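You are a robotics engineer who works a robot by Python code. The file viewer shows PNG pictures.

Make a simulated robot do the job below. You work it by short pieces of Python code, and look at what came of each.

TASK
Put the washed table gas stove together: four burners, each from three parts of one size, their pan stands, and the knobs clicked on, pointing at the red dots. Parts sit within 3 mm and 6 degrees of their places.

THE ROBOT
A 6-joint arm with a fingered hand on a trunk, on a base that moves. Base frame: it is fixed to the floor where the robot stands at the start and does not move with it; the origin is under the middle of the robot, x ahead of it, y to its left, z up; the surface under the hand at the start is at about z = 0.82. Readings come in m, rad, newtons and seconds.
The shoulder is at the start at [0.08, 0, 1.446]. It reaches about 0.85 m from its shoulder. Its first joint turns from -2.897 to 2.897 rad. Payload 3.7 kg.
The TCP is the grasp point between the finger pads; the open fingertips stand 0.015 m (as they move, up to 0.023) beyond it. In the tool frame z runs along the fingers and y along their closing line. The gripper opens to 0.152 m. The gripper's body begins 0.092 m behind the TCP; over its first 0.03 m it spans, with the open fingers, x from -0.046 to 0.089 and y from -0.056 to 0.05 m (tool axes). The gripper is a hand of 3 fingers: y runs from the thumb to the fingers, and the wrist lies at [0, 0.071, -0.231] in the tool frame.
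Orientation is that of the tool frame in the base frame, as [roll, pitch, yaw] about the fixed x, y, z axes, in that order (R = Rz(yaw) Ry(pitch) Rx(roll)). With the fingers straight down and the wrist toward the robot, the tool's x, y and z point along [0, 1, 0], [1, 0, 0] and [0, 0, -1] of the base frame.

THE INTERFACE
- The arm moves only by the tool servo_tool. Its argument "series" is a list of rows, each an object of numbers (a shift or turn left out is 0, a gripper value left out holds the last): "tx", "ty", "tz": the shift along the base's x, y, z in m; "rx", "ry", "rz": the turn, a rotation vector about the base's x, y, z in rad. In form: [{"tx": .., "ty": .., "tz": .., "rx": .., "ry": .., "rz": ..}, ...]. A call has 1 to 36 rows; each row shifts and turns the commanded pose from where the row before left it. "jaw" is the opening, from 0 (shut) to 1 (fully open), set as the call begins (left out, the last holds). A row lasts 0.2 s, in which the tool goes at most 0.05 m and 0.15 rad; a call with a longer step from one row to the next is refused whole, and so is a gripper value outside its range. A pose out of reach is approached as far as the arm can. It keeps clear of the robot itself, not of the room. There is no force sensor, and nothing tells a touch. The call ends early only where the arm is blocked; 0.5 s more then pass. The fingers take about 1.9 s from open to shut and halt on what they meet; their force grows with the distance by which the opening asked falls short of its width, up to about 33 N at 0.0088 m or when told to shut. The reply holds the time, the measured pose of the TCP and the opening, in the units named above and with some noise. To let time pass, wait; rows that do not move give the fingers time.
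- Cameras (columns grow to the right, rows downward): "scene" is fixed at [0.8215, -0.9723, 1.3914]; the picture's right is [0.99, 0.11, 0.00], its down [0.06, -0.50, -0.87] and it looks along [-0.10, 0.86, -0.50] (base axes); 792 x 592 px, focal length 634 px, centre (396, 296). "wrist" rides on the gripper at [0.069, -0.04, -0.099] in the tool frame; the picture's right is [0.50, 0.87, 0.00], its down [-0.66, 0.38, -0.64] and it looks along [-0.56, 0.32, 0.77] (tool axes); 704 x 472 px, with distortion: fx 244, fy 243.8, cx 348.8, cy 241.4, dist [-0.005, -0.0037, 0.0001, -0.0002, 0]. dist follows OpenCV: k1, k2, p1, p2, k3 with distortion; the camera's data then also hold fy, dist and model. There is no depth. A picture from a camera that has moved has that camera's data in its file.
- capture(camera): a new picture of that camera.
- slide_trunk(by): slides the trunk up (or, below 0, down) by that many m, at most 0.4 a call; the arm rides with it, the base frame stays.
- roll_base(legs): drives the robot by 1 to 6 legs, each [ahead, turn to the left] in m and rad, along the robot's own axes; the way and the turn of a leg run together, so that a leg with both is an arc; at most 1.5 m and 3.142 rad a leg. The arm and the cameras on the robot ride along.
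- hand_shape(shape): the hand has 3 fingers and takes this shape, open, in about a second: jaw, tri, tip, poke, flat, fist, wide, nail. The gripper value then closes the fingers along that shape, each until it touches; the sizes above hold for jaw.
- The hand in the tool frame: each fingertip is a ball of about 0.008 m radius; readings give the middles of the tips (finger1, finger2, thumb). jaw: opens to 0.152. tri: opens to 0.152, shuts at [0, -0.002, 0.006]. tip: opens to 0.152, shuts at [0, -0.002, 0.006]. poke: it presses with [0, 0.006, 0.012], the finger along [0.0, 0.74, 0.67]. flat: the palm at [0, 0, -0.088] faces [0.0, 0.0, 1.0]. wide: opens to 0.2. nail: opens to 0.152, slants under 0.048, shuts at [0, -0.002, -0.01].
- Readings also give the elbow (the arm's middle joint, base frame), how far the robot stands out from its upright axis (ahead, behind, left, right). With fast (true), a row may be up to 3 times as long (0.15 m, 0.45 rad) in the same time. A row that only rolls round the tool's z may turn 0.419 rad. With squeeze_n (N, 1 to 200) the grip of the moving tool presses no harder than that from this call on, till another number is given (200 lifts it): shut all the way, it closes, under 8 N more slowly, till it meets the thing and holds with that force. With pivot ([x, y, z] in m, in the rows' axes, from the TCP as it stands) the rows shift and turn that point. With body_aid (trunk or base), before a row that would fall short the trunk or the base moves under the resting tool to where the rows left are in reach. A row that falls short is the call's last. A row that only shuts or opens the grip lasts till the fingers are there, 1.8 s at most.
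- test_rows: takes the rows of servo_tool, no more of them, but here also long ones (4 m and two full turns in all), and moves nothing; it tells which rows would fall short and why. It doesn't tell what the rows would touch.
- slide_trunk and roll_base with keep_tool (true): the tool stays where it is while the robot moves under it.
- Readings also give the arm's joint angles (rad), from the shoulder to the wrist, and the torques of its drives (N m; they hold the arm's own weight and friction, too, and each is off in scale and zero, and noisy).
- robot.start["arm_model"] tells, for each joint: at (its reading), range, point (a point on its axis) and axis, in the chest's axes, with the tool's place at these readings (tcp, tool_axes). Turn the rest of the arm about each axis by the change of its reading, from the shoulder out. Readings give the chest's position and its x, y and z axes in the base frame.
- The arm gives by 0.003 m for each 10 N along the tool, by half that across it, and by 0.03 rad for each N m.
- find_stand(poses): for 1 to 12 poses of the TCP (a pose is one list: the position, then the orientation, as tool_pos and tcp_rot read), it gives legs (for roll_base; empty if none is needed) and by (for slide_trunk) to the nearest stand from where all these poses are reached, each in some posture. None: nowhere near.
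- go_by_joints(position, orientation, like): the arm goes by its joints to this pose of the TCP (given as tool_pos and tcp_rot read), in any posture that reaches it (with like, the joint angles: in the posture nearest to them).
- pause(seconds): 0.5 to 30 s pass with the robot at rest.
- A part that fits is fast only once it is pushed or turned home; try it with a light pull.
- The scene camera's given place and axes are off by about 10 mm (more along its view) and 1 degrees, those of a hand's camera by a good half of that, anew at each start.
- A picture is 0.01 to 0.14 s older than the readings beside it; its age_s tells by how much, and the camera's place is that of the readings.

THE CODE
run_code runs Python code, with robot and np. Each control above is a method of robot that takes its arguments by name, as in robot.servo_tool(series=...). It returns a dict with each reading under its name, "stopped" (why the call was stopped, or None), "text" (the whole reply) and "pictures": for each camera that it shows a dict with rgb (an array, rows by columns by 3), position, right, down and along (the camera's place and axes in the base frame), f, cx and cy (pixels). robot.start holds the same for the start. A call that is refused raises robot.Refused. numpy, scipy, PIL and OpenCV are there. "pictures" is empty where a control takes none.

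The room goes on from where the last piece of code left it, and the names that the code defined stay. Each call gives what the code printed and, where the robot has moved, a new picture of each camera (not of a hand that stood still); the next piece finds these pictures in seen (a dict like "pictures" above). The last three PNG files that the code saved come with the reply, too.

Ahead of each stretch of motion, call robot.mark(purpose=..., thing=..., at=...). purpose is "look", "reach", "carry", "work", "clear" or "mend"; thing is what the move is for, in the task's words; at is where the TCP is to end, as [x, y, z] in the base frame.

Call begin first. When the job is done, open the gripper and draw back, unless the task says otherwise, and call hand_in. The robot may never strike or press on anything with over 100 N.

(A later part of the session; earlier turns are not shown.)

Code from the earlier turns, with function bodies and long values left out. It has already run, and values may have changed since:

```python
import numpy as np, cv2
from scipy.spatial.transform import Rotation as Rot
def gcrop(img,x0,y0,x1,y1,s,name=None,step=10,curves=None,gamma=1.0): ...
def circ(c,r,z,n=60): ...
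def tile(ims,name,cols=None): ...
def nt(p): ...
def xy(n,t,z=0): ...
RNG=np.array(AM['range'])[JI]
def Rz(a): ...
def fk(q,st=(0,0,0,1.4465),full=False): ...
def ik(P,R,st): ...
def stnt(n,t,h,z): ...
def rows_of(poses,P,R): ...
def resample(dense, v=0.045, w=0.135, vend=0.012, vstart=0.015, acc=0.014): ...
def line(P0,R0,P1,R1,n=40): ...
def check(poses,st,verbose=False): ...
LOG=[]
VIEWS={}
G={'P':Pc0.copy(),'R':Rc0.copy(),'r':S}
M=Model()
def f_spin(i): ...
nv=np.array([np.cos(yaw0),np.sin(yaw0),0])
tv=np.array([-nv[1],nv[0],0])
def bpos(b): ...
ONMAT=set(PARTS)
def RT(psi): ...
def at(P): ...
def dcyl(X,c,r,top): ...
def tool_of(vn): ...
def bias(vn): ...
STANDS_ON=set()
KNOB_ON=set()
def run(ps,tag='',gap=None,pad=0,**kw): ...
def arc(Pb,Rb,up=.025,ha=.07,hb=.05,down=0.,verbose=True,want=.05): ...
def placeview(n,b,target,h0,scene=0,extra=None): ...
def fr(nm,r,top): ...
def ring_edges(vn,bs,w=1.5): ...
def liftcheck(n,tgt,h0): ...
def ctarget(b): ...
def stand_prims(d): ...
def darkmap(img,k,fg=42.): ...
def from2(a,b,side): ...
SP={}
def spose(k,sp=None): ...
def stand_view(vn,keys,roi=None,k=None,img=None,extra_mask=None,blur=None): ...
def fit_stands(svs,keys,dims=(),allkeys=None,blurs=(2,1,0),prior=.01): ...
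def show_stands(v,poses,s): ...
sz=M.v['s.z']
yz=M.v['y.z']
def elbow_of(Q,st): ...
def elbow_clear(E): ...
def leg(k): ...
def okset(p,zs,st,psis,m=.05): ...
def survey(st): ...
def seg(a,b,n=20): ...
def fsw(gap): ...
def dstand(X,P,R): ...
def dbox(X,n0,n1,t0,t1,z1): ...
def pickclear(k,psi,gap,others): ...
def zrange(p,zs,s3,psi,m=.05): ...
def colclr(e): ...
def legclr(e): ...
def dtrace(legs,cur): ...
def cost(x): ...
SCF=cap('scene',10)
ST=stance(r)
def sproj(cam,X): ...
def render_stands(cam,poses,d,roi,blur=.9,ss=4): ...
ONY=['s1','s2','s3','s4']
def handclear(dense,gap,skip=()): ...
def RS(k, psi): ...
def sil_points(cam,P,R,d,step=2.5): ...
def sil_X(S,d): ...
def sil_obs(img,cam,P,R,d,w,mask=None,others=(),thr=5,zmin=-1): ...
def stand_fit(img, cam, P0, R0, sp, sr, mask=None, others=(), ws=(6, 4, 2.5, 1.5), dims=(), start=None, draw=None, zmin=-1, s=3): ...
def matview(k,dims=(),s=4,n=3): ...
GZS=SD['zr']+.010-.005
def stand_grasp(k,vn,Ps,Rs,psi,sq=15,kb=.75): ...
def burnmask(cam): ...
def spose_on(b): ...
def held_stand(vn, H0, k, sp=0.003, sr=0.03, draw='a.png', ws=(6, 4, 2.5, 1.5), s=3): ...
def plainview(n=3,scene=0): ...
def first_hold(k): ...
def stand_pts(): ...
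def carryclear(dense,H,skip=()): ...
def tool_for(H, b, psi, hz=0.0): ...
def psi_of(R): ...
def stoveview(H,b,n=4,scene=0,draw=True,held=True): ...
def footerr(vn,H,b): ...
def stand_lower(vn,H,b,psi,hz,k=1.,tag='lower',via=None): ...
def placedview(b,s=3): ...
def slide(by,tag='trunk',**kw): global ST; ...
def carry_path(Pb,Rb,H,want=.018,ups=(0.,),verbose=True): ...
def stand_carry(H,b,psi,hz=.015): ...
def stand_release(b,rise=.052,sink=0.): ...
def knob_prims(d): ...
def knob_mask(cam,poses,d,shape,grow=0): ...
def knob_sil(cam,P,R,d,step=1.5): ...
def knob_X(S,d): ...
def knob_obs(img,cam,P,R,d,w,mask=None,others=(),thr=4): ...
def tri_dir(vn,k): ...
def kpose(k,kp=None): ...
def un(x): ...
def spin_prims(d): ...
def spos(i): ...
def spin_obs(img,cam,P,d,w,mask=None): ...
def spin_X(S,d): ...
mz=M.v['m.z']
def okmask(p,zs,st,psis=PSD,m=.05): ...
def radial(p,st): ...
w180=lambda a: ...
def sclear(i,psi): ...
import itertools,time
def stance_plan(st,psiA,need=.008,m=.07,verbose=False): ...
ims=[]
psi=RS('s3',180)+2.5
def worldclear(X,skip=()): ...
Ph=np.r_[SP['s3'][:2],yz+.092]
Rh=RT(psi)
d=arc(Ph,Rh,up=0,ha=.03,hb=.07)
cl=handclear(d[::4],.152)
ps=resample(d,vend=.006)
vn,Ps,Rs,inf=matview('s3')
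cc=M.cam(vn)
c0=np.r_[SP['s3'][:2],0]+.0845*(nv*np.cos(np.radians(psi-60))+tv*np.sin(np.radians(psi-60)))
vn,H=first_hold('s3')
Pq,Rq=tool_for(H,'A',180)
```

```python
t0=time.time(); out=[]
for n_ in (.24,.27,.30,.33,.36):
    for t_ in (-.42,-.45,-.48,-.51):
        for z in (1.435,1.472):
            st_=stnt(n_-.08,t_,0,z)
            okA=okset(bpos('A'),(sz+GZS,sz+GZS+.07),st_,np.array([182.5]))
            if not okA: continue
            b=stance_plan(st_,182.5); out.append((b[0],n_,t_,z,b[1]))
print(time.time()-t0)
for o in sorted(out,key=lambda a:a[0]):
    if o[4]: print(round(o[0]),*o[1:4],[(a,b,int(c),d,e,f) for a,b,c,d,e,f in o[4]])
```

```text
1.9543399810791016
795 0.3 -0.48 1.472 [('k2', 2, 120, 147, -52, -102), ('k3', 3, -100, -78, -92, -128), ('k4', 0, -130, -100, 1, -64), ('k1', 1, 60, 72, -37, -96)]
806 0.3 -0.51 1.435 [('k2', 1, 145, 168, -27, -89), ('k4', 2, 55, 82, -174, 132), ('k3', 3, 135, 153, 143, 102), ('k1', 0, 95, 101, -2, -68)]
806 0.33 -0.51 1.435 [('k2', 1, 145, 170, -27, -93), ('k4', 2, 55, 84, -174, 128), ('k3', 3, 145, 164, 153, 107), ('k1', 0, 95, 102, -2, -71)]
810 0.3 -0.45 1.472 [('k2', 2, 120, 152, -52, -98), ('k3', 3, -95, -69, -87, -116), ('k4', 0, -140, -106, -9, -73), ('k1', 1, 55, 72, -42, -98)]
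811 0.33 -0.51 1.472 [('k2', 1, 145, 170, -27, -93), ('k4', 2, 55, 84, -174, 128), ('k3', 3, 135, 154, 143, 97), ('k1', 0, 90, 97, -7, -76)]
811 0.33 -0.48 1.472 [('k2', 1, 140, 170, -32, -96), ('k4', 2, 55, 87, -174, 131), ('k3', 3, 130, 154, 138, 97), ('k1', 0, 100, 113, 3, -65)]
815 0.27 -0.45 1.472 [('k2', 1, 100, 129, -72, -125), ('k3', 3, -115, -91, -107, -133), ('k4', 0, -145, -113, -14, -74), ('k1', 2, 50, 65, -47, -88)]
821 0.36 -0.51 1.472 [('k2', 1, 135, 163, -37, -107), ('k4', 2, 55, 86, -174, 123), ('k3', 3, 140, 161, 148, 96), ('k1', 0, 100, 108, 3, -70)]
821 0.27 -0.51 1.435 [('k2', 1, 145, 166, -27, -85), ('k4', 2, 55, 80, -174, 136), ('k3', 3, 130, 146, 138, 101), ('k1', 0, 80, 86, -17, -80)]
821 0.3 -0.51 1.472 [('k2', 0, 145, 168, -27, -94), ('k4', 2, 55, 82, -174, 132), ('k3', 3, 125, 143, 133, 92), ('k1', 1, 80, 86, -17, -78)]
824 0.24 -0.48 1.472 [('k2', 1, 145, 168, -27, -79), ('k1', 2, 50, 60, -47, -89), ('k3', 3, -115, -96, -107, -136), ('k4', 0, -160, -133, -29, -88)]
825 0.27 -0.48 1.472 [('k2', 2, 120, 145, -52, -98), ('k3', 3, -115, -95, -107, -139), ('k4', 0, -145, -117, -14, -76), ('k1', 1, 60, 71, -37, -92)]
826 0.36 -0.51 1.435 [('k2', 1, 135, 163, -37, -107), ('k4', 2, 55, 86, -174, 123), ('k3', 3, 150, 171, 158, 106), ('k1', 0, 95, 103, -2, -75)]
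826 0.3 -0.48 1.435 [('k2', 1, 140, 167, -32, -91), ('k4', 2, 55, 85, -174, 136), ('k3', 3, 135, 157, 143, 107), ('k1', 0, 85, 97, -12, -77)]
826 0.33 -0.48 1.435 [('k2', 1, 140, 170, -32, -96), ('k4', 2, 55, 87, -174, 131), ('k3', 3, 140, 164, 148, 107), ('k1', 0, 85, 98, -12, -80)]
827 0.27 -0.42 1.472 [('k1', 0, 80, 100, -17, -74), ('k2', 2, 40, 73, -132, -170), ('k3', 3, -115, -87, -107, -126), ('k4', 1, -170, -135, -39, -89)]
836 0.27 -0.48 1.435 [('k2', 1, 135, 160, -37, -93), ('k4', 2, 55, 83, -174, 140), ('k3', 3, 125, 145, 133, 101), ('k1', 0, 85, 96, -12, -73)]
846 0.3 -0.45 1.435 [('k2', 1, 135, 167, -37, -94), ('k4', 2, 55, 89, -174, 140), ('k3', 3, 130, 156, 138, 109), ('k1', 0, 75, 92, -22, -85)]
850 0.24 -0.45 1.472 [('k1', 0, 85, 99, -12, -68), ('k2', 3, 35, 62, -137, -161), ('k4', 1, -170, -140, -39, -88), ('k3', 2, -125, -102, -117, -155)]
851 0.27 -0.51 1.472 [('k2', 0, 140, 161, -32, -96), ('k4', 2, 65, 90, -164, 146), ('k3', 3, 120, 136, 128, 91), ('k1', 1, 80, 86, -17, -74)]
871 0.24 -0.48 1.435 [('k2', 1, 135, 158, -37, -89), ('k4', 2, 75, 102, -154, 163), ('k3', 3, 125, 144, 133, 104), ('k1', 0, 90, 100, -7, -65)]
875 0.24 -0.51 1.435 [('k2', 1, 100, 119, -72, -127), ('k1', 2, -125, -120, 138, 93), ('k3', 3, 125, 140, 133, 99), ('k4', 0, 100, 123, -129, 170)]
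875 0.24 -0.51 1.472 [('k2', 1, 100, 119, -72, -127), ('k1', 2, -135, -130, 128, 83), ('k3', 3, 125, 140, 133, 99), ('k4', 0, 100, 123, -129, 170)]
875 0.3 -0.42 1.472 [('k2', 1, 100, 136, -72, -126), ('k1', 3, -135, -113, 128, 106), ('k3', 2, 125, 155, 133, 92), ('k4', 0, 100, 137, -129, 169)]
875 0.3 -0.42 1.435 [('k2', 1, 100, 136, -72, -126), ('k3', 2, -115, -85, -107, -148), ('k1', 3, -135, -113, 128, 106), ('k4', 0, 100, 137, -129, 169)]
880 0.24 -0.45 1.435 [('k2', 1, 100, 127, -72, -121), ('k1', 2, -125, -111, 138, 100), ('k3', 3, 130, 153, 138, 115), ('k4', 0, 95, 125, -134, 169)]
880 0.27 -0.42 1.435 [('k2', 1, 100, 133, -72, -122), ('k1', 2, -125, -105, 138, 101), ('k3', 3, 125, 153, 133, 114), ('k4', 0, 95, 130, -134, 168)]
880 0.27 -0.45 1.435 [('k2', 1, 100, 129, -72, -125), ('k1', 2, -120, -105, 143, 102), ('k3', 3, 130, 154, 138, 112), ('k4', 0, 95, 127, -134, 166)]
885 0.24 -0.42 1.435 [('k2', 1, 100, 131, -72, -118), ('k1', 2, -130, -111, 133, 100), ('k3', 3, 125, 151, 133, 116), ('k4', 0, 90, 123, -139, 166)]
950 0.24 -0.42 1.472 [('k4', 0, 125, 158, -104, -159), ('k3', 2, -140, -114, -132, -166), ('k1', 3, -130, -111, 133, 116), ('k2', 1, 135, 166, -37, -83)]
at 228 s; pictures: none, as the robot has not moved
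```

```python
gn=np.arange(-.5,.8,.004); gt=np.arange(-1.1,.4,.004); NN,TT=np.meshgrid(gn[::-1],gt[::-1],indexing='ij'); XX=NN.reshape(-1,1)*nv+TT.reshape(-1,1)*tv
sc_=[]
for q in ['sc']+[q for q in VIEWS if q in M.cams]:
    cc=M.cam(q); U,z=sproj(cc,XX); im=SCF['f32'] if q=='sc' else VIEWS[q]['f32']
    ins=(z>.02)&(U[:,0]>=0)&(U[:,0]<im.shape[1]-1)&(U[:,1]>=0)&(U[:,1]<im.shape[0]-1)
    f=(cc.pos[2]-.8235)/cc.pos[2]; hit=nt(cc.pos+(XX-cc.pos)*f); ins&=hit[:,0]<.385
    if q!='sc' and VIEWS[q].get('mask') is not None: Ui=np.clip(U,0,[703,471]).astype(int); ins&=~VIEWS[q]['mask'][Ui[:,1],Ui[:,0]]
    reg=(np.hypot(NN.ravel()-.2,TT.ravel()+.44)<.36)&(TT.ravel()<-.5); sc_.append(((ins&reg).sum()/reg.sum(),q,U,ins))
sc_.sort(key=lambda a:-a[0]); print([(round(a,2),q) for a,q,_,_ in sc_[:8]]); ims=[]
for a,q,U,ins in sc_[:4]:
    im=SCF['f32'] if q=='sc' else VIEWS[q]['f32']; cc=M.cam(q)
    ims.append(gcrop(im,0,0,704,472,1,step=0,gamma=.6,curves=[sproj(cc,circ(xy(.23,-.44),.27,0,120))[0],(sproj(cc,circ(xy(.23,-.44),.27,.24,120))[0],(255,255,0))]))
tile(ims,'b.png',2)
```

```text
[(np.float64(0.58), 'v1'), (np.float64(0.01), 'v0'), (np.float64(0.0), 'sc'), (np.float64(0.0), 'v2'), (np.float64(0.0), 'v3'), (np.float64(0.0), 'v4'), (np.float64(0.0), 'v6'), (np.float64(0.0), 'v7')]
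at 228 s; pictures: b.png
```

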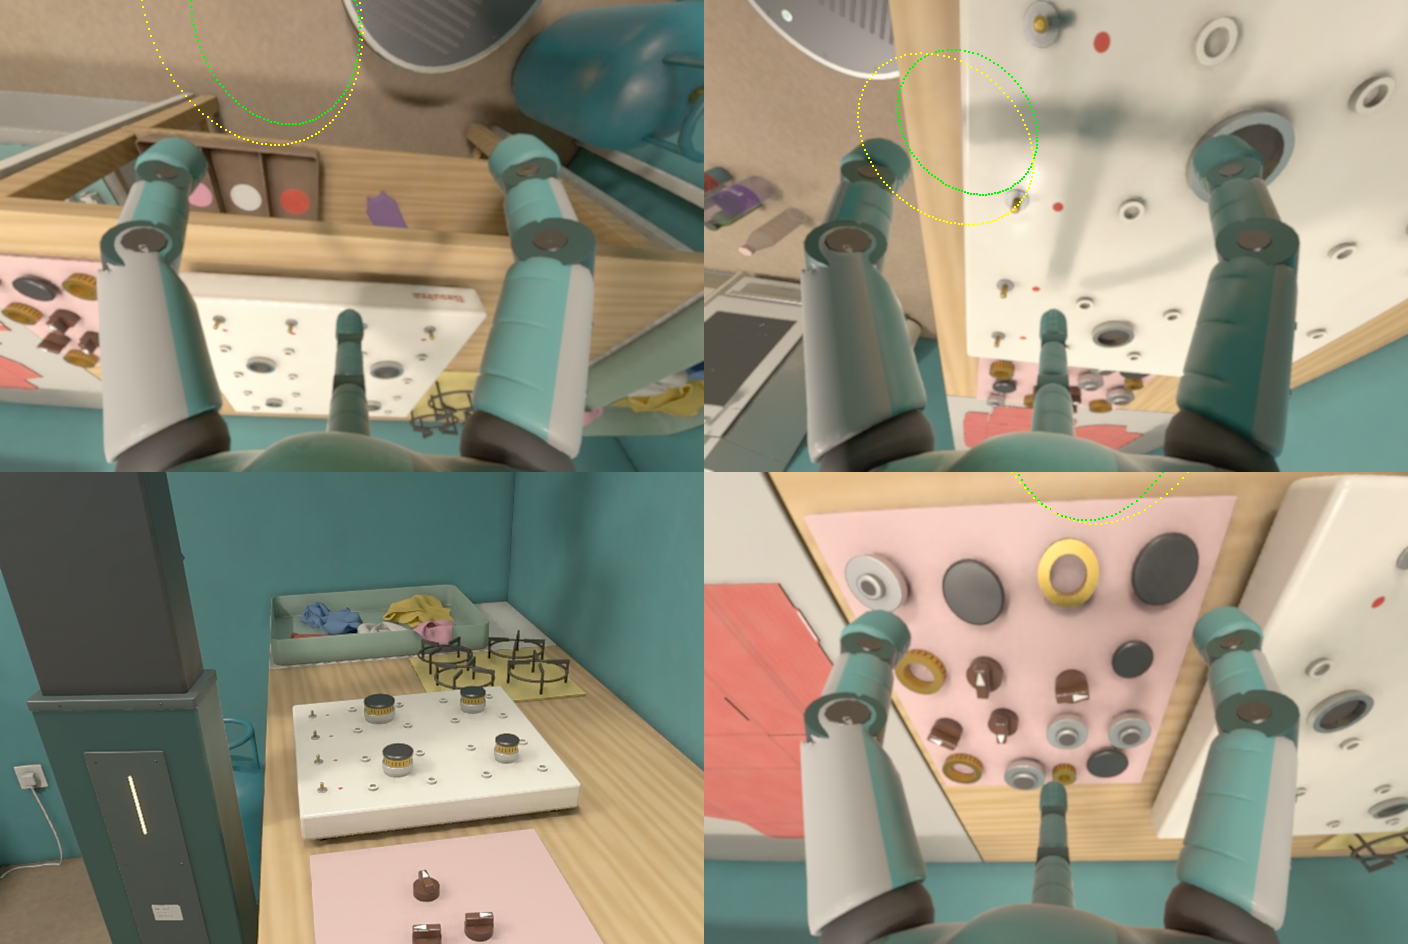

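```python
Pq,Rq=tool_for(H,'A',92)
for z in (1.40,1.42,1.434,1.45,1.47):
    print(z,[(ik(Pq+[0,0,h],Rq,(*ST[:3],z))[0][0].round(2)[[1,4,5]]) for h in (0,.03,.06)])
def testpath(dense,**kw):
    ps=resample(dense,v=.045); t=robot.test_rows(series=rows_of(ps,G['P'],G['R']))['text']; return t
Pa=G['P']+[0,0,.11]
d=line(G['P'],G['R'],Pa,G['R'],10)+line(Pa,G['R'],Pq+[0,0,.055],Rq,40)[1:]+line(Pq+[0,0,.055],Rq,Pq,Rq,10)[1:]
print(check(d,ST)); print(testpath(d))
```

```text
1.4 [array([-0.32, -1.71, -2.09]), array([-0.28, -1.81, -2.17]), array([-0.23, -1.92, -2.27])]
1.42 [array([-0.34, -1.64, -2.04]), array([-0.31, -1.74, -2.12]), array([-0.27, -1.84, -2.2 ])]
1.434 [array([-0.34, -1.6 , -2.  ]), array([-0.32, -1.69, -2.08]), array([-0.29, -1.79, -2.16])]
1.45 [array([-0.35, -1.55, -1.96]), array([-0.34, -1.64, -2.04]), array([-0.31, -1.74, -2.12])]
1.47 [array([-0.35, -1.49, -1.92]), array([-0.35, -1.58, -1.99]), array([-0.33, -1.67, -2.06])]
(np.float64(0.024), np.float64(0.528))
every row is in reach
fingertips at the last pose, as now bent (base frame): [[0.544, 0.095, 0.908], [0.661, 0.137, 0.907], [0.641, 0.01, 0.907]]
at 228 s; pictures: scene, wrist
```

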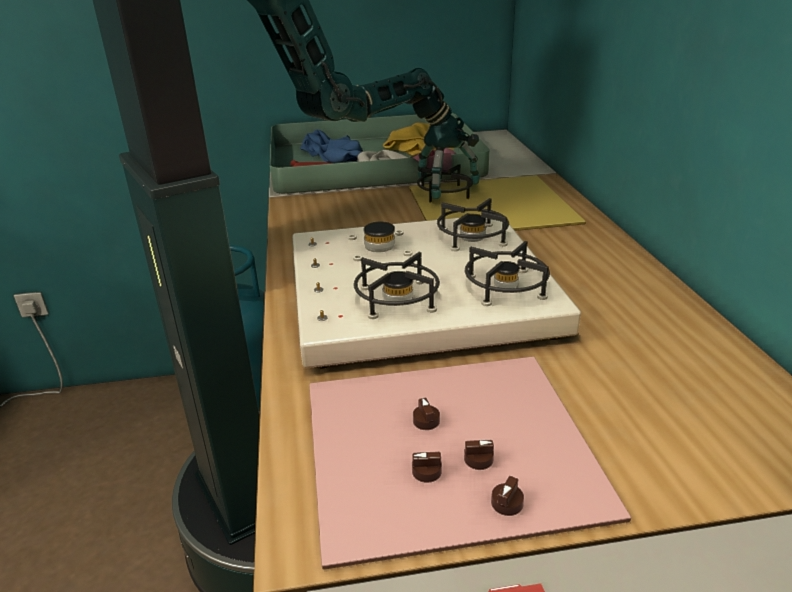

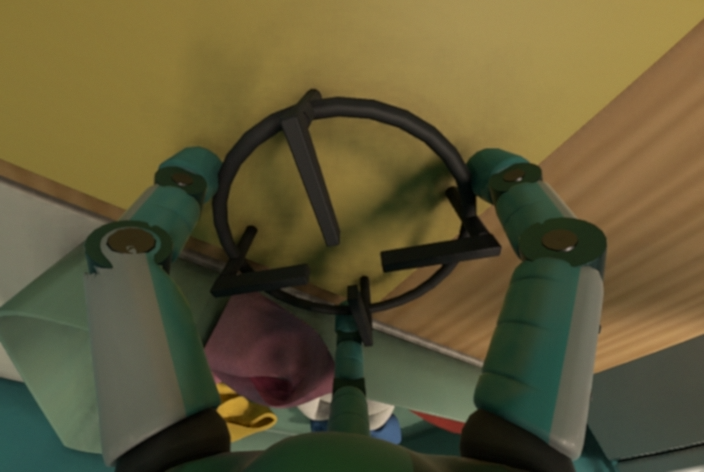

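```python
u=Pq-np.array([ST[0]+.08*np.cos(ST[2]),ST[1]+.08*np.sin(ST[2]),Pq[2]]); u/=np.linalg.norm(u)
for s_ in (.005,.01,.015,.02,.03,.04):
    P2=Pq-u*s_; d2=d+line(Pq,Rq,P2,Rq,6)[1:]; q=ik(P2,Rq,ST)[0][0]
    print(s_,q.round(3),testpath(d2)[:170].replace('\n',' | '))
E=fk(ik(Pq,Rq,ST)[0][0],ST,full=True)[2][2]; print('elbow in chest frame',(Rz(ST[2]).T@(E-[ST[0],ST[1],0])).round(3))
for tag,r_,_,_ in LOG:
    if 'joint angles' in r_ and r_['joint angles'][1]<-.27: print(tag,r_['t'],r_['joint angles'][:2],r_['stopped'])
```

```text
0.005 [ 0.662 -0.358  2.215 -0.664 -1.599 -1.994] every row is in reach | fingertips at the last pose, as now bent (base frame): [[0.54, 0.096, 0.908], [0.657, 0.139, 0.907], [0.637, 0.012, 0.907]]
0.01 [ 0.652 -0.373  2.225 -0.667 -1.601 -1.984] every row is in reach | fingertips at the last pose, as now bent (base frame): [[0.535, 0.098, 0.908], [0.652, 0.14, 0.907], [0.632, 0.013, 0.908]]
0.015 [ 0.642 -0.388  2.235 -0.669 -1.603 -1.973] every row is in reach | fingertips at the last pose, as now bent (base frame): [[0.53, 0.099, 0.908], [0.647, 0.141, 0.907], [0.626, 0.015, 0.908]]
0.02 [ 0.631 -0.403  2.244 -0.672 -1.605 -1.961] every row is in reach | fingertips at the last pose, as now bent (base frame): [[0.526, 0.101, 0.908], [0.642, 0.143, 0.907], [0.622, 0.017, 0.908]]
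0.03 [ 0.607 -0.433  2.261 -0.677 -1.61  -1.935] would fall short: row 18 (row 18: the arm would meet the robot's body; short by 0.01 m and 0.0 rad; no clear posture reaches the last pose from here; it does with the bas
0.04 [ 0.58  -0.462  2.278 -0.683 -1.616 -1.907] would fall short: row 18 (row 18: the arm would meet the robot's body; short by 0.02 m and 0.0 rad; no clear posture reaches the last pose from here; it does with the bas
elbow in chest frame [0.016 0.051 1.1  ]
hover 48.5 [-0.428, -0.38] None
hover 151.4 [-0.159, -0.363] None
down 152.4 [-0.171, -0.356] None
shut 153.7 [-0.171, -0.356] None
at 228 s; pictures: scene, wrist
```

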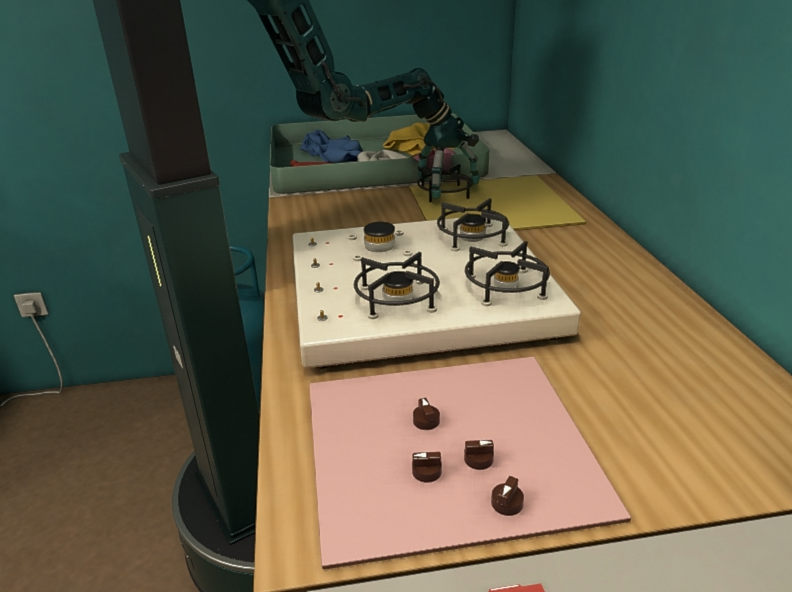

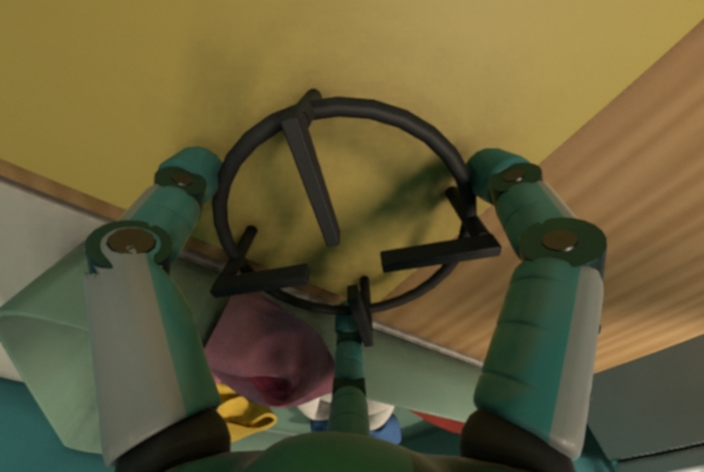

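```python
RNG[1,0]=-.40
robot.mark(purpose='carry',thing='pan stand',at=at(Pq))
P_=G['P'].copy(); r=run([(P_+[0,0,z],G['R'].copy()) for z in (.004,.014,.03,.046,.055)],'lift'); ONY.remove('s3')
vn=plainview(); H0=H; H=held_stand(vn,H,'s3',draw=None); assert np.linalg.norm(H[0]-H0[0])<.0015
r=stand_carry(H,'A',92)
vn,H=stoveview(H,'A')
```

```text
lift t 229.4 stopped None nt [0.826  0.2587] z 0.9152 err mm [-2.9 -0.5  2.1] rot mrad [-5.4 -5.9 -0.3] gap 0.13 chest z 1.4338
v81 held [-0.33 -1.56 33.47] moved [ 0.26 -0.15  0.14] [0.04 0.01 0.02] tilt in hand [ 0.27 -0.23] world tilt [-0.08  0.11] n 618 med 0.18
len 0.464 (0.0, 0, 0.12, 0) top 0.987 (np.float64(0.066), np.float64(0.494)) [10. 38. 71. 88. 79. 60. 56. 35. 31. 34. 29. 22. 25. 14.]
14 (np.float64(0.066), np.float64(0.48)) elbow 0.1270390824963652
carry t 232.7 stopped None nt [ 0.613  -0.1028] z 0.9303 err mm [-1.5  2.4  3.4] rot mrad [-0.2  4.6  1.2] gap 0.1295 chest z 1.4338
[[0.0625, 0.0355, 0.0071], [-0.0626, 0.0354, 0.007], [-0.0007, -0.0751, 0.0065]]
v82 held [-0.23 -1.76 33.23] moved [ 0.11 -0.2  -0.24] [-0.08 -0.13  0.04] tilt in hand [ 0.4  -0.31] world tilt [ 0.24 -0.06] n 541 med 0.20
v82 d0:0.04 A0:0.12 A1:0.01 A2:0.02 A3:0.14
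bias [ 0.  -2.3 -3.6] [-0.1 -6.1 -1.9] view [-0.6 -1.1 -0.3] [ 1.2  0.2 -0.9]
feet - sockets (n,t,z mm)
 [[ 0.21  2.12 19.18]
 [ 0.42  2.23 18.85]
 [ 0.32  1.91 18.86]
 [ 0.53  2.02 18.53]] mean [ 0.37  2.07 18.85] yaw err deg 0.07
at 233 s; pictures: scene, wrist, a.png
```

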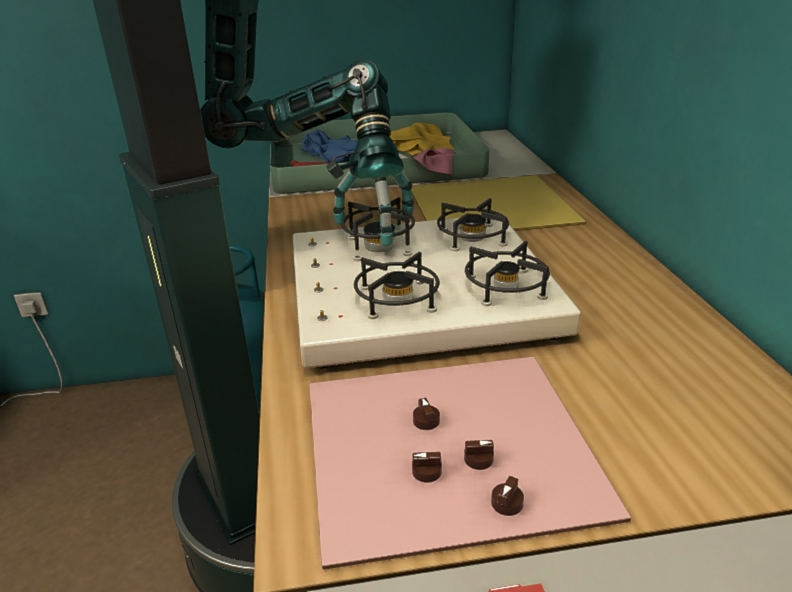

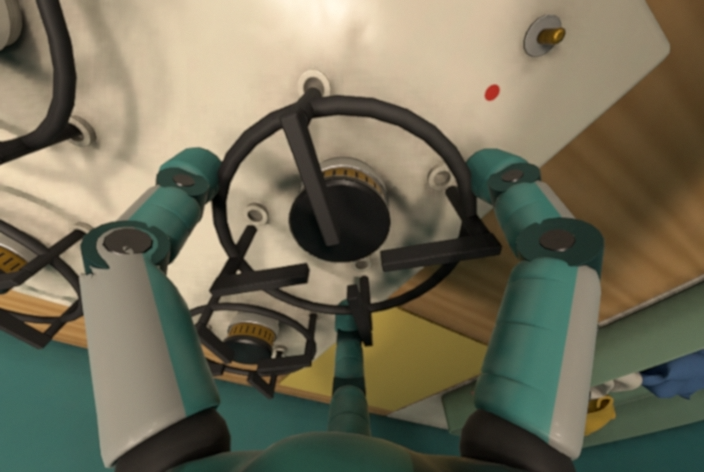

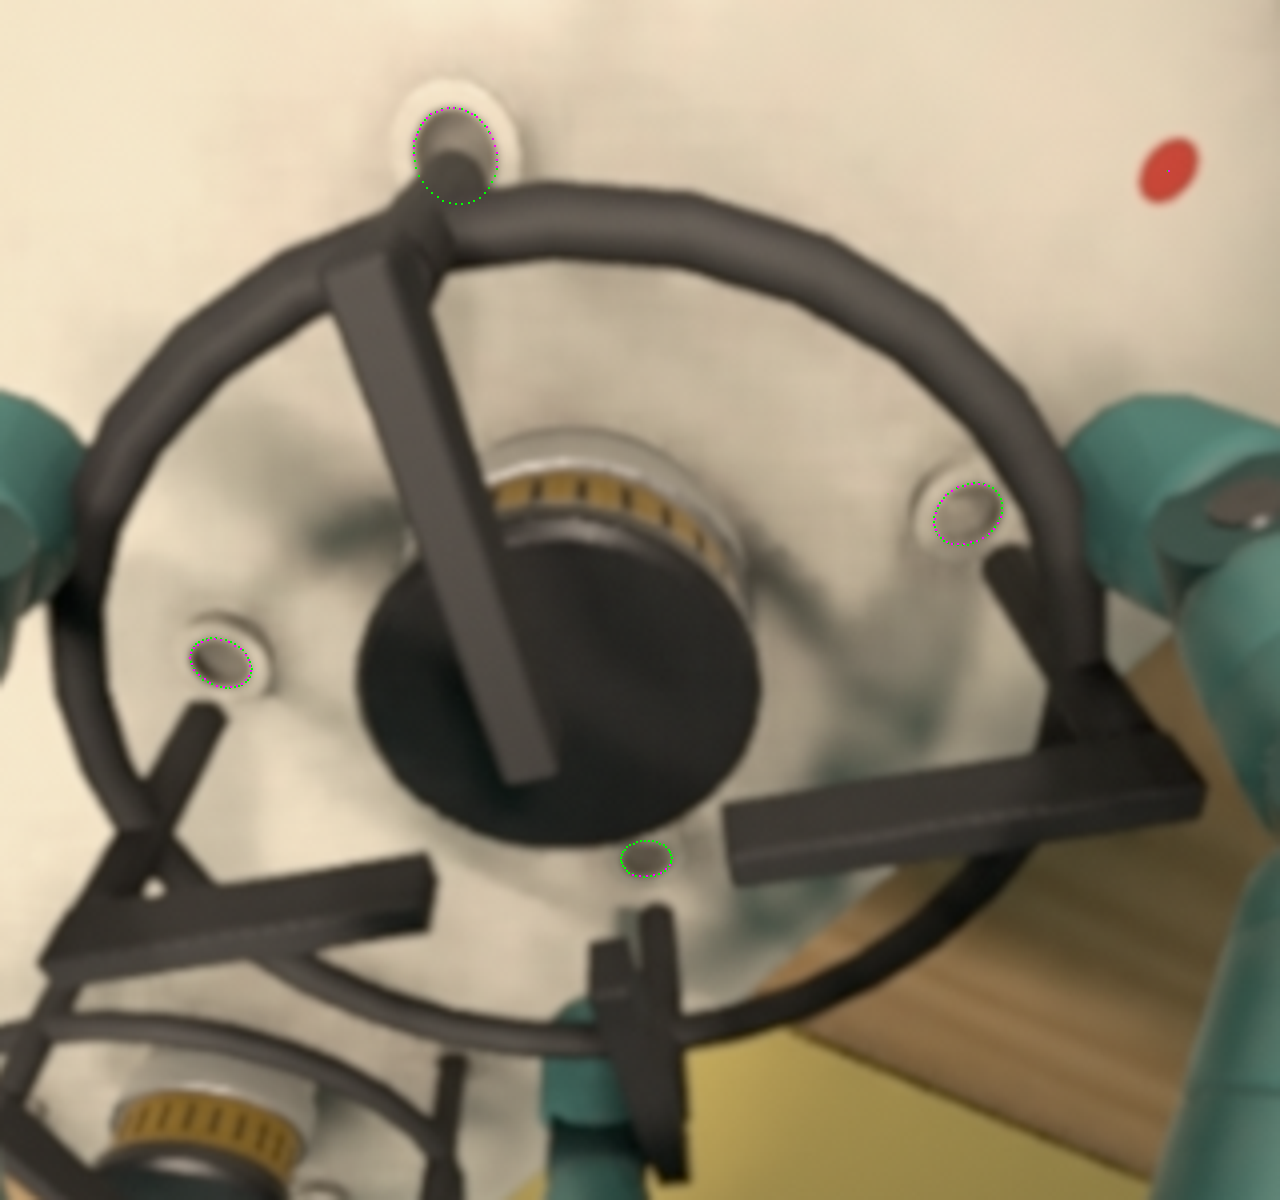

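```python
r=stand_lower(vn,H,'A',92,.0085,k=.7)
vn,H=stoveview(H,'A')
```

```text
move [  0.08  -1.41 -10.35] [-2.2 -4.5 -1.2] 3
lower t 233.8 stopped None nt [ 0.6115 -0.1027] z 0.9184 err mm [-3.   3.4  1.9] rot mrad [-4.1  2.5 -1.6] gap 0.1295 chest z 1.4338
v83 held [-0.23 -1.78 33.24] moved [-0.   -0.02  0.01] [ 0.02 -0.01  0.01] tilt in hand [ 0.41 -0.3 ] world tilt [-0.01  0.19] n 517 med 0.20
v83 d0:0.06 A0:0.12 A2:0.12 A3:0.07
bias [ 2.1 -2.5 -3.1] [ 2.7 -5.3  2.5] view [ 1.1 -0.4  0.1] [ 0.3 -1.  -0.3]
feet - sockets (n,t,z mm)
 [[-1.65  1.62  7.86]
 [-1.44  1.2   7.88]
 [-2.07  1.42  8.16]
 [-1.86  0.99  8.18]] mean [-1.76  1.31  8.02] yaw err deg -0.27
at 234 s; pictures: scene, wrist, a.png
```

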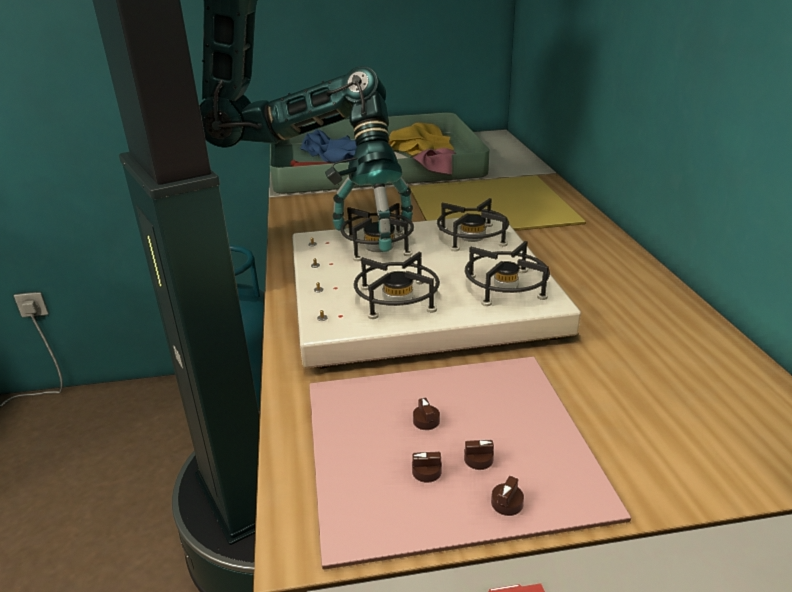

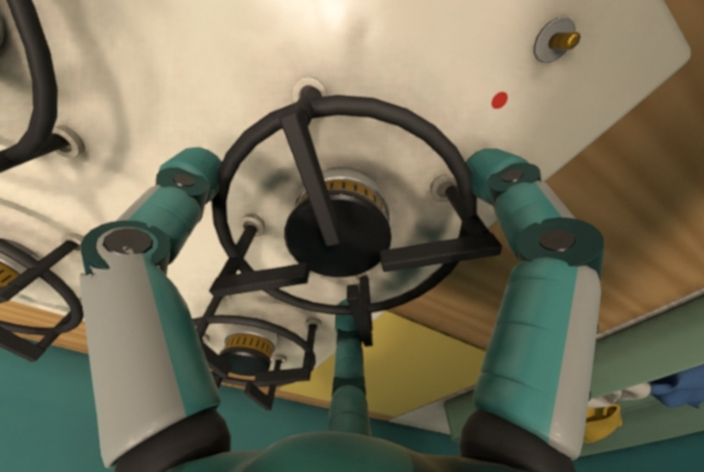

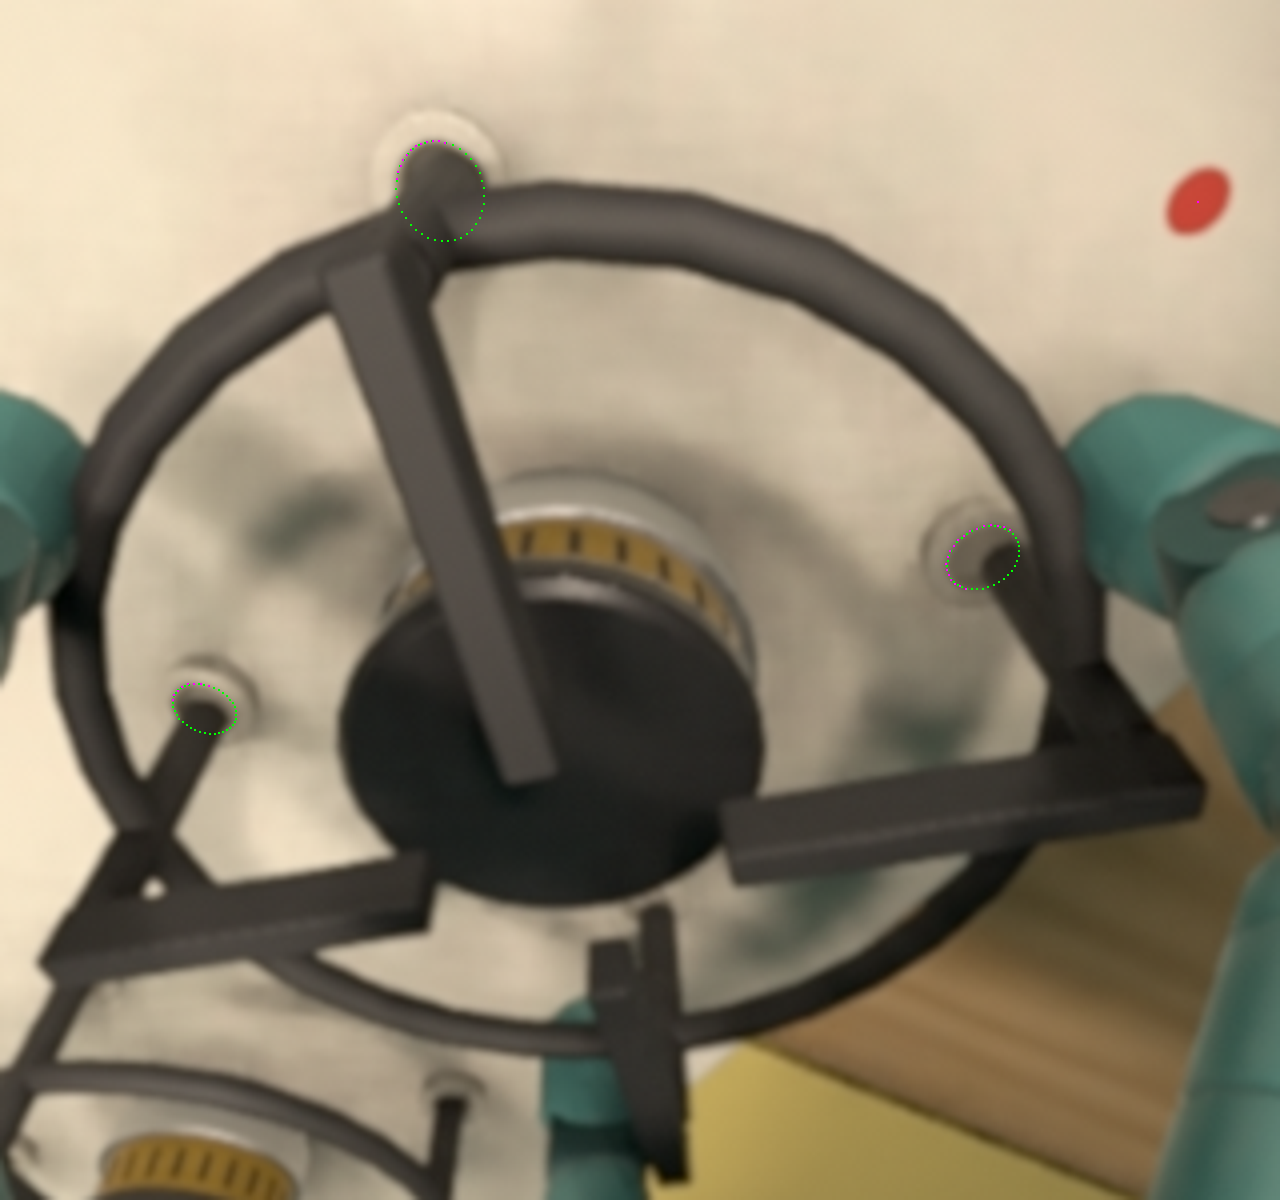

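```python
def qof(P,R,st): return ik(P,R,st)[0][0]
prev=None
for q in [k for k in VIEWS if k in M.cams and int(k[1:])>=58]:
    p=VIEWS[q]; rd=p['read']; st_=(*ST[:3],rd['chest position'][2]); qc=qof(p['Pc'],p['Rc'],st_); qv=qof(*tool_of(q),st_); qr=np.array(rd['joint angles'])[[0,1,3,4,5,6]]
    tag=[t for t,r_,_,_ in LOG if r_['t']==rd['t']]
    dq=qc-prev if prev is not None else 0*qc; prev=qc
    f=lambda a:' '.join('%6.1f'%v for v in a*1e3)
    print(q,'%-7s'%tag[-1],'dq',f(np.clip(dq,-.999,.999)),'| vis-cmd',f(qv-qc),'| read-cmd',f(qr-qc))
```

```text
v58 hover   dq    0.0    0.0    0.0   -0.0   -0.0   -0.0 | vis-cmd   -4.1   -7.1   18.0   -1.5  -13.8   -3.5 | read-cmd   -4.5  -10.0   17.0   -1.9   -9.8    0.9
v59 shut    dq    2.6   22.1 -240.2   23.8  172.5  138.9 | vis-cmd   -4.6   -2.5   14.3    0.4  -15.5   -3.7 | read-cmd   -2.1   -5.0   10.2   -0.7   -9.3   -1.9
v60 lift    dq    0.0  -15.1  157.8  -13.0 -110.2  -91.7 | vis-cmd   -3.9   -2.5   11.1    1.3  -13.7   -2.2 | read-cmd   -6.1   -6.0   15.4   -1.7  -14.1    0.8
v61 carry   dq  999.0 -324.1  579.7  305.2  439.8 -999.0 | vis-cmd   -6.0  -10.4    6.4   -6.9    3.0    6.1 | read-cmd   -1.6  -13.9    5.7   -4.9   10.0    5.1
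v62 lower   dq    7.2    4.0  -26.6    8.6   23.1    0.7 | vis-cmd   -6.8   -4.0    6.3   -9.1   -6.8    5.5 | read-cmd   -1.8   -6.9    5.2   -4.5   -1.1    3.4
v63 seat    dq    3.6   -7.8  -24.8    3.6   35.0    9.1 | vis-cmd   -2.0   -5.0    7.9   -4.6   -4.4    3.3 | read-cmd    1.5   -6.0    5.1   -3.2    3.0    2.3
v64 release dq    0.0   37.2  158.4   15.1 -182.4  -72.5 | vis-cmd    2.2   -8.7    8.0   -4.1    0.8   -0.4 | read-cmd    6.5  -12.2    8.7   -1.3    7.3   -2.2
v65 trunk   dq -999.0  820.3 -999.0 -306.0 -122.1  700.2 | vis-cmd   -0.7    5.1    1.0   -6.0   -8.0   -0.2 | read-cmd   -2.3   -1.5    6.9   -5.4   -6.6    1.6
v66 shut    dq    2.5    5.7 -230.3   -6.1  180.5  135.0 | vis-cmd   -5.9   -4.4   13.5   -7.9  -11.1   -0.5 | read-cmd   -5.7  -12.2   22.1   -8.3  -11.0    0.6
v67 trunk   dq    0.0    0.0    0.0    0.0    0.0    0.0 | vis-cmd   -4.1    2.9   -0.8   -8.2   -6.6    1.9 | read-cmd   -5.7  -14.2   31.1   -8.3  -16.0   -4.4
v68 carry   dq  883.3 -481.4  749.7  104.1  -26.4 -415.0 | vis-cmd   -7.0   -8.6   14.3   -4.4   -9.6   -2.0 | read-cmd   -4.0  -12.8   16.4   -2.3   -3.6   -1.4
v69 lower   dq    3.5    2.9  -32.7   -3.9   28.8   18.3 | vis-cmd   -1.7   -4.1   15.8    1.6  -13.4   -3.7 | read-cmd   -0.5  -10.7   19.1    1.6   -8.4   -1.7
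v70 seat    dq   -3.7   -4.2  -29.1   -7.5   26.7   15.8 | vis-cmd   -5.3   -2.2   14.4   -4.5  -14.5   -7.8 | read-cmd   -3.8   -8.4   17.2   -4.9   -9.1   -5.5
v71 release dq    0.0   25.7  156.8   13.0 -153.2 -100.3 | vis-cmd   -1.9    0.4    6.8   -4.7   -6.6   -6.8 | read-cmd   -0.8   -2.1    6.4   -3.9    0.0   -5.2
v72 trunk   dq -999.0  513.3 -633.6  139.7  238.7 -205.6 | vis-cmd   -5.9   -4.5   12.0  -10.0   -6.8    5.4 | read-cmd   -7.7   -9.4   21.0   -7.6  -10.7    5.4
v73 shut    dq    7.1    2.8 -231.2  -29.2  207.3   95.2 | vis-cmd   -6.7  -12.8   32.2   -4.7  -17.2   -4.8 | read-cmd   -7.8  -12.2   23.2   -8.4   -8.0    1.2
v74 trunk   dq    0.0    0.0    0.0    0.0    0.0    0.0 | vis-cmd   -7.2   -4.3   16.8   -5.8  -14.0   -1.9 | read-cmd   -7.8   -9.2   18.2   -4.4  -10.0   -0.8
v75 carry   dq  743.4 -921.1  999.0  264.9 -182.7 -487.9 | vis-cmd   -7.9   -0.6   13.7   -3.2  -16.2    5.1 | read-cmd   -9.2   -4.1   15.4   -4.3  -12.4    5.1
v76 lower   dq    5.8   -5.0  -32.1    1.8   38.9    2.2 | vis-cmd   -8.1   -0.5   15.8   -6.5  -17.9    3.7 | read-cmd   -6.1   -2.1   15.6   -2.1  -16.3    0.9
v77 seat    dq    3.3   -3.8  -28.1    3.4   31.7    4.3 | vis-cmd   -8.3    1.3   14.5   -9.1  -18.9    2.4 | read-cmd   -6.4   -2.2   15.6   -5.5  -13.0    0.6
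v78 release dq    0.0   39.5  156.8   10.8 -193.0  -37.4 | vis-cmd   -9.9    4.0   10.2  -11.6  -16.0    3.7 | read-cmd   -7.4    2.3   10.9   -8.3  -14.1    1.0
v79 hover   dq -933.5  243.6 -493.9 -223.8  138.1  379.1 | vis-cmd   -8.2    3.8    9.7   -6.1  -19.0    3.8 | read-cmd   -7.8    2.7    3.8   -7.5  -12.2    7.9
v80 shut    dq    4.7   -2.0 -224.8  -37.7  212.7   95.5 | vis-cmd   -8.2   -9.2   26.6   -7.9  -19.4   -1.3 | read-cmd  -10.6   -9.3   15.6  -11.8  -10.9    8.4
v81 lift    dq    0.0   -2.2  212.0   41.3 -191.8  -94.7 | vis-cmd   -8.9   -5.2   18.0  -11.9  -16.5   -0.7 | read-cmd  -10.6   -7.1   16.6  -11.1  -11.1    3.2
v82 carry   dq  918.8 -641.3  766.9 -264.1 -426.7  466.6 | vis-cmd  -12.3    6.9    9.8   -4.0  -24.0   -6.4 | read-cmd  -15.3    1.2    8.7   -5.0  -18.3    1.5
v83 lower   dq    4.8   -9.4  -34.5    0.4   40.6   26.5 | vis-cmd  -18.2   -0.1   11.9   -8.6  -25.2    4.3 | read-cmd  -20.1   -5.4   10.2   -9.4  -19.0   11.0
at 234 s; pictures: none, as the robot has not moved
```

```python
def stand_lower2(vn,H,b,psi,hz,ref,k=.45,via=None,tag='seat'):
    P,R=tool_for(H,b,psi,hz); dP,dR=bias(vn); mP=np.mean([bias(q)[0] for q in ref],0); mR=np.mean([Rot.from_matrix(bias(q)[1]).as_rotvec() for q in ref],0)
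    dP=np.r_[k*dP[:2]+(1-k)*mP[:2],dP[2]]; Pg,Rg=P+dP,Rot.from_rotvec(k*Rot.from_matrix(dR).as_rotvec()+(1-k)*mR).as_matrix()@R
    Pm=Pg+[0,0,via-hz]; ps=[(Pm,Rg),(Pm-[0,0,.0012],Rg),(Pg+[0,0,(via-hz)*.4],Rg),(Pg,Rg)]
    print('bias used',(dP*1e3).round(2),'move',((Pg-G['P'])*1e3).round(2),(Rot.from_matrix(Rg@G['R'].T).as_rotvec()*1e3).round(1))
    return run(ps,tag)
r=stand_lower2(vn,H,'A',92,.0006,['v62','v63','v69','v70','v76','v77','v82','v83'],via=.0075)
vn,H=stoveview(H,'A',scene=3)
gcrop(VIEWS[vn]['scene']['f32'],325,185,435,275,9,'b.png',step=0,gamma=.8)
```

```text
bias used [ 1.62 -2.11 -3.13] move [ 1.63 -0.4  -7.42] [2.7 2.2 3.7]
seat t 235.1 stopped None nt [ 0.6128 -0.1043] z 0.9109 err mm [-2.9  2.7  1.8] rot mrad [-4.9  1.1 -3.3] gap 0.1296 chest z 1.4338
v84 held [-0.23 -1.84 33.34] moved [-0.   -0.06  0.1 ] [-0.21  0.02  0.  ] tilt in hand [ 0.39 -0.51] world tilt [0.1  0.05] n 504 med 0.20
v84 d0:0.15 A2:0.18 A3:0.58
bias [ 1.5 -2.4 -3.2] [ 5.8 -4.   4.4] view [ 1.   0.7 -0.8] [ 0.9 -0.4  3.2]
feet - sockets (n,t,z mm)
 [[ 0.23  0.34  0.67]
 [ 0.44  0.08  0.55]
 [-0.03  0.13  0.64]
 [ 0.18 -0.13  0.52]] mean [0.21 0.11 0.6 ] yaw err deg -0.16
at 235 s; pictures: scene, wrist, a.png, b.png
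```

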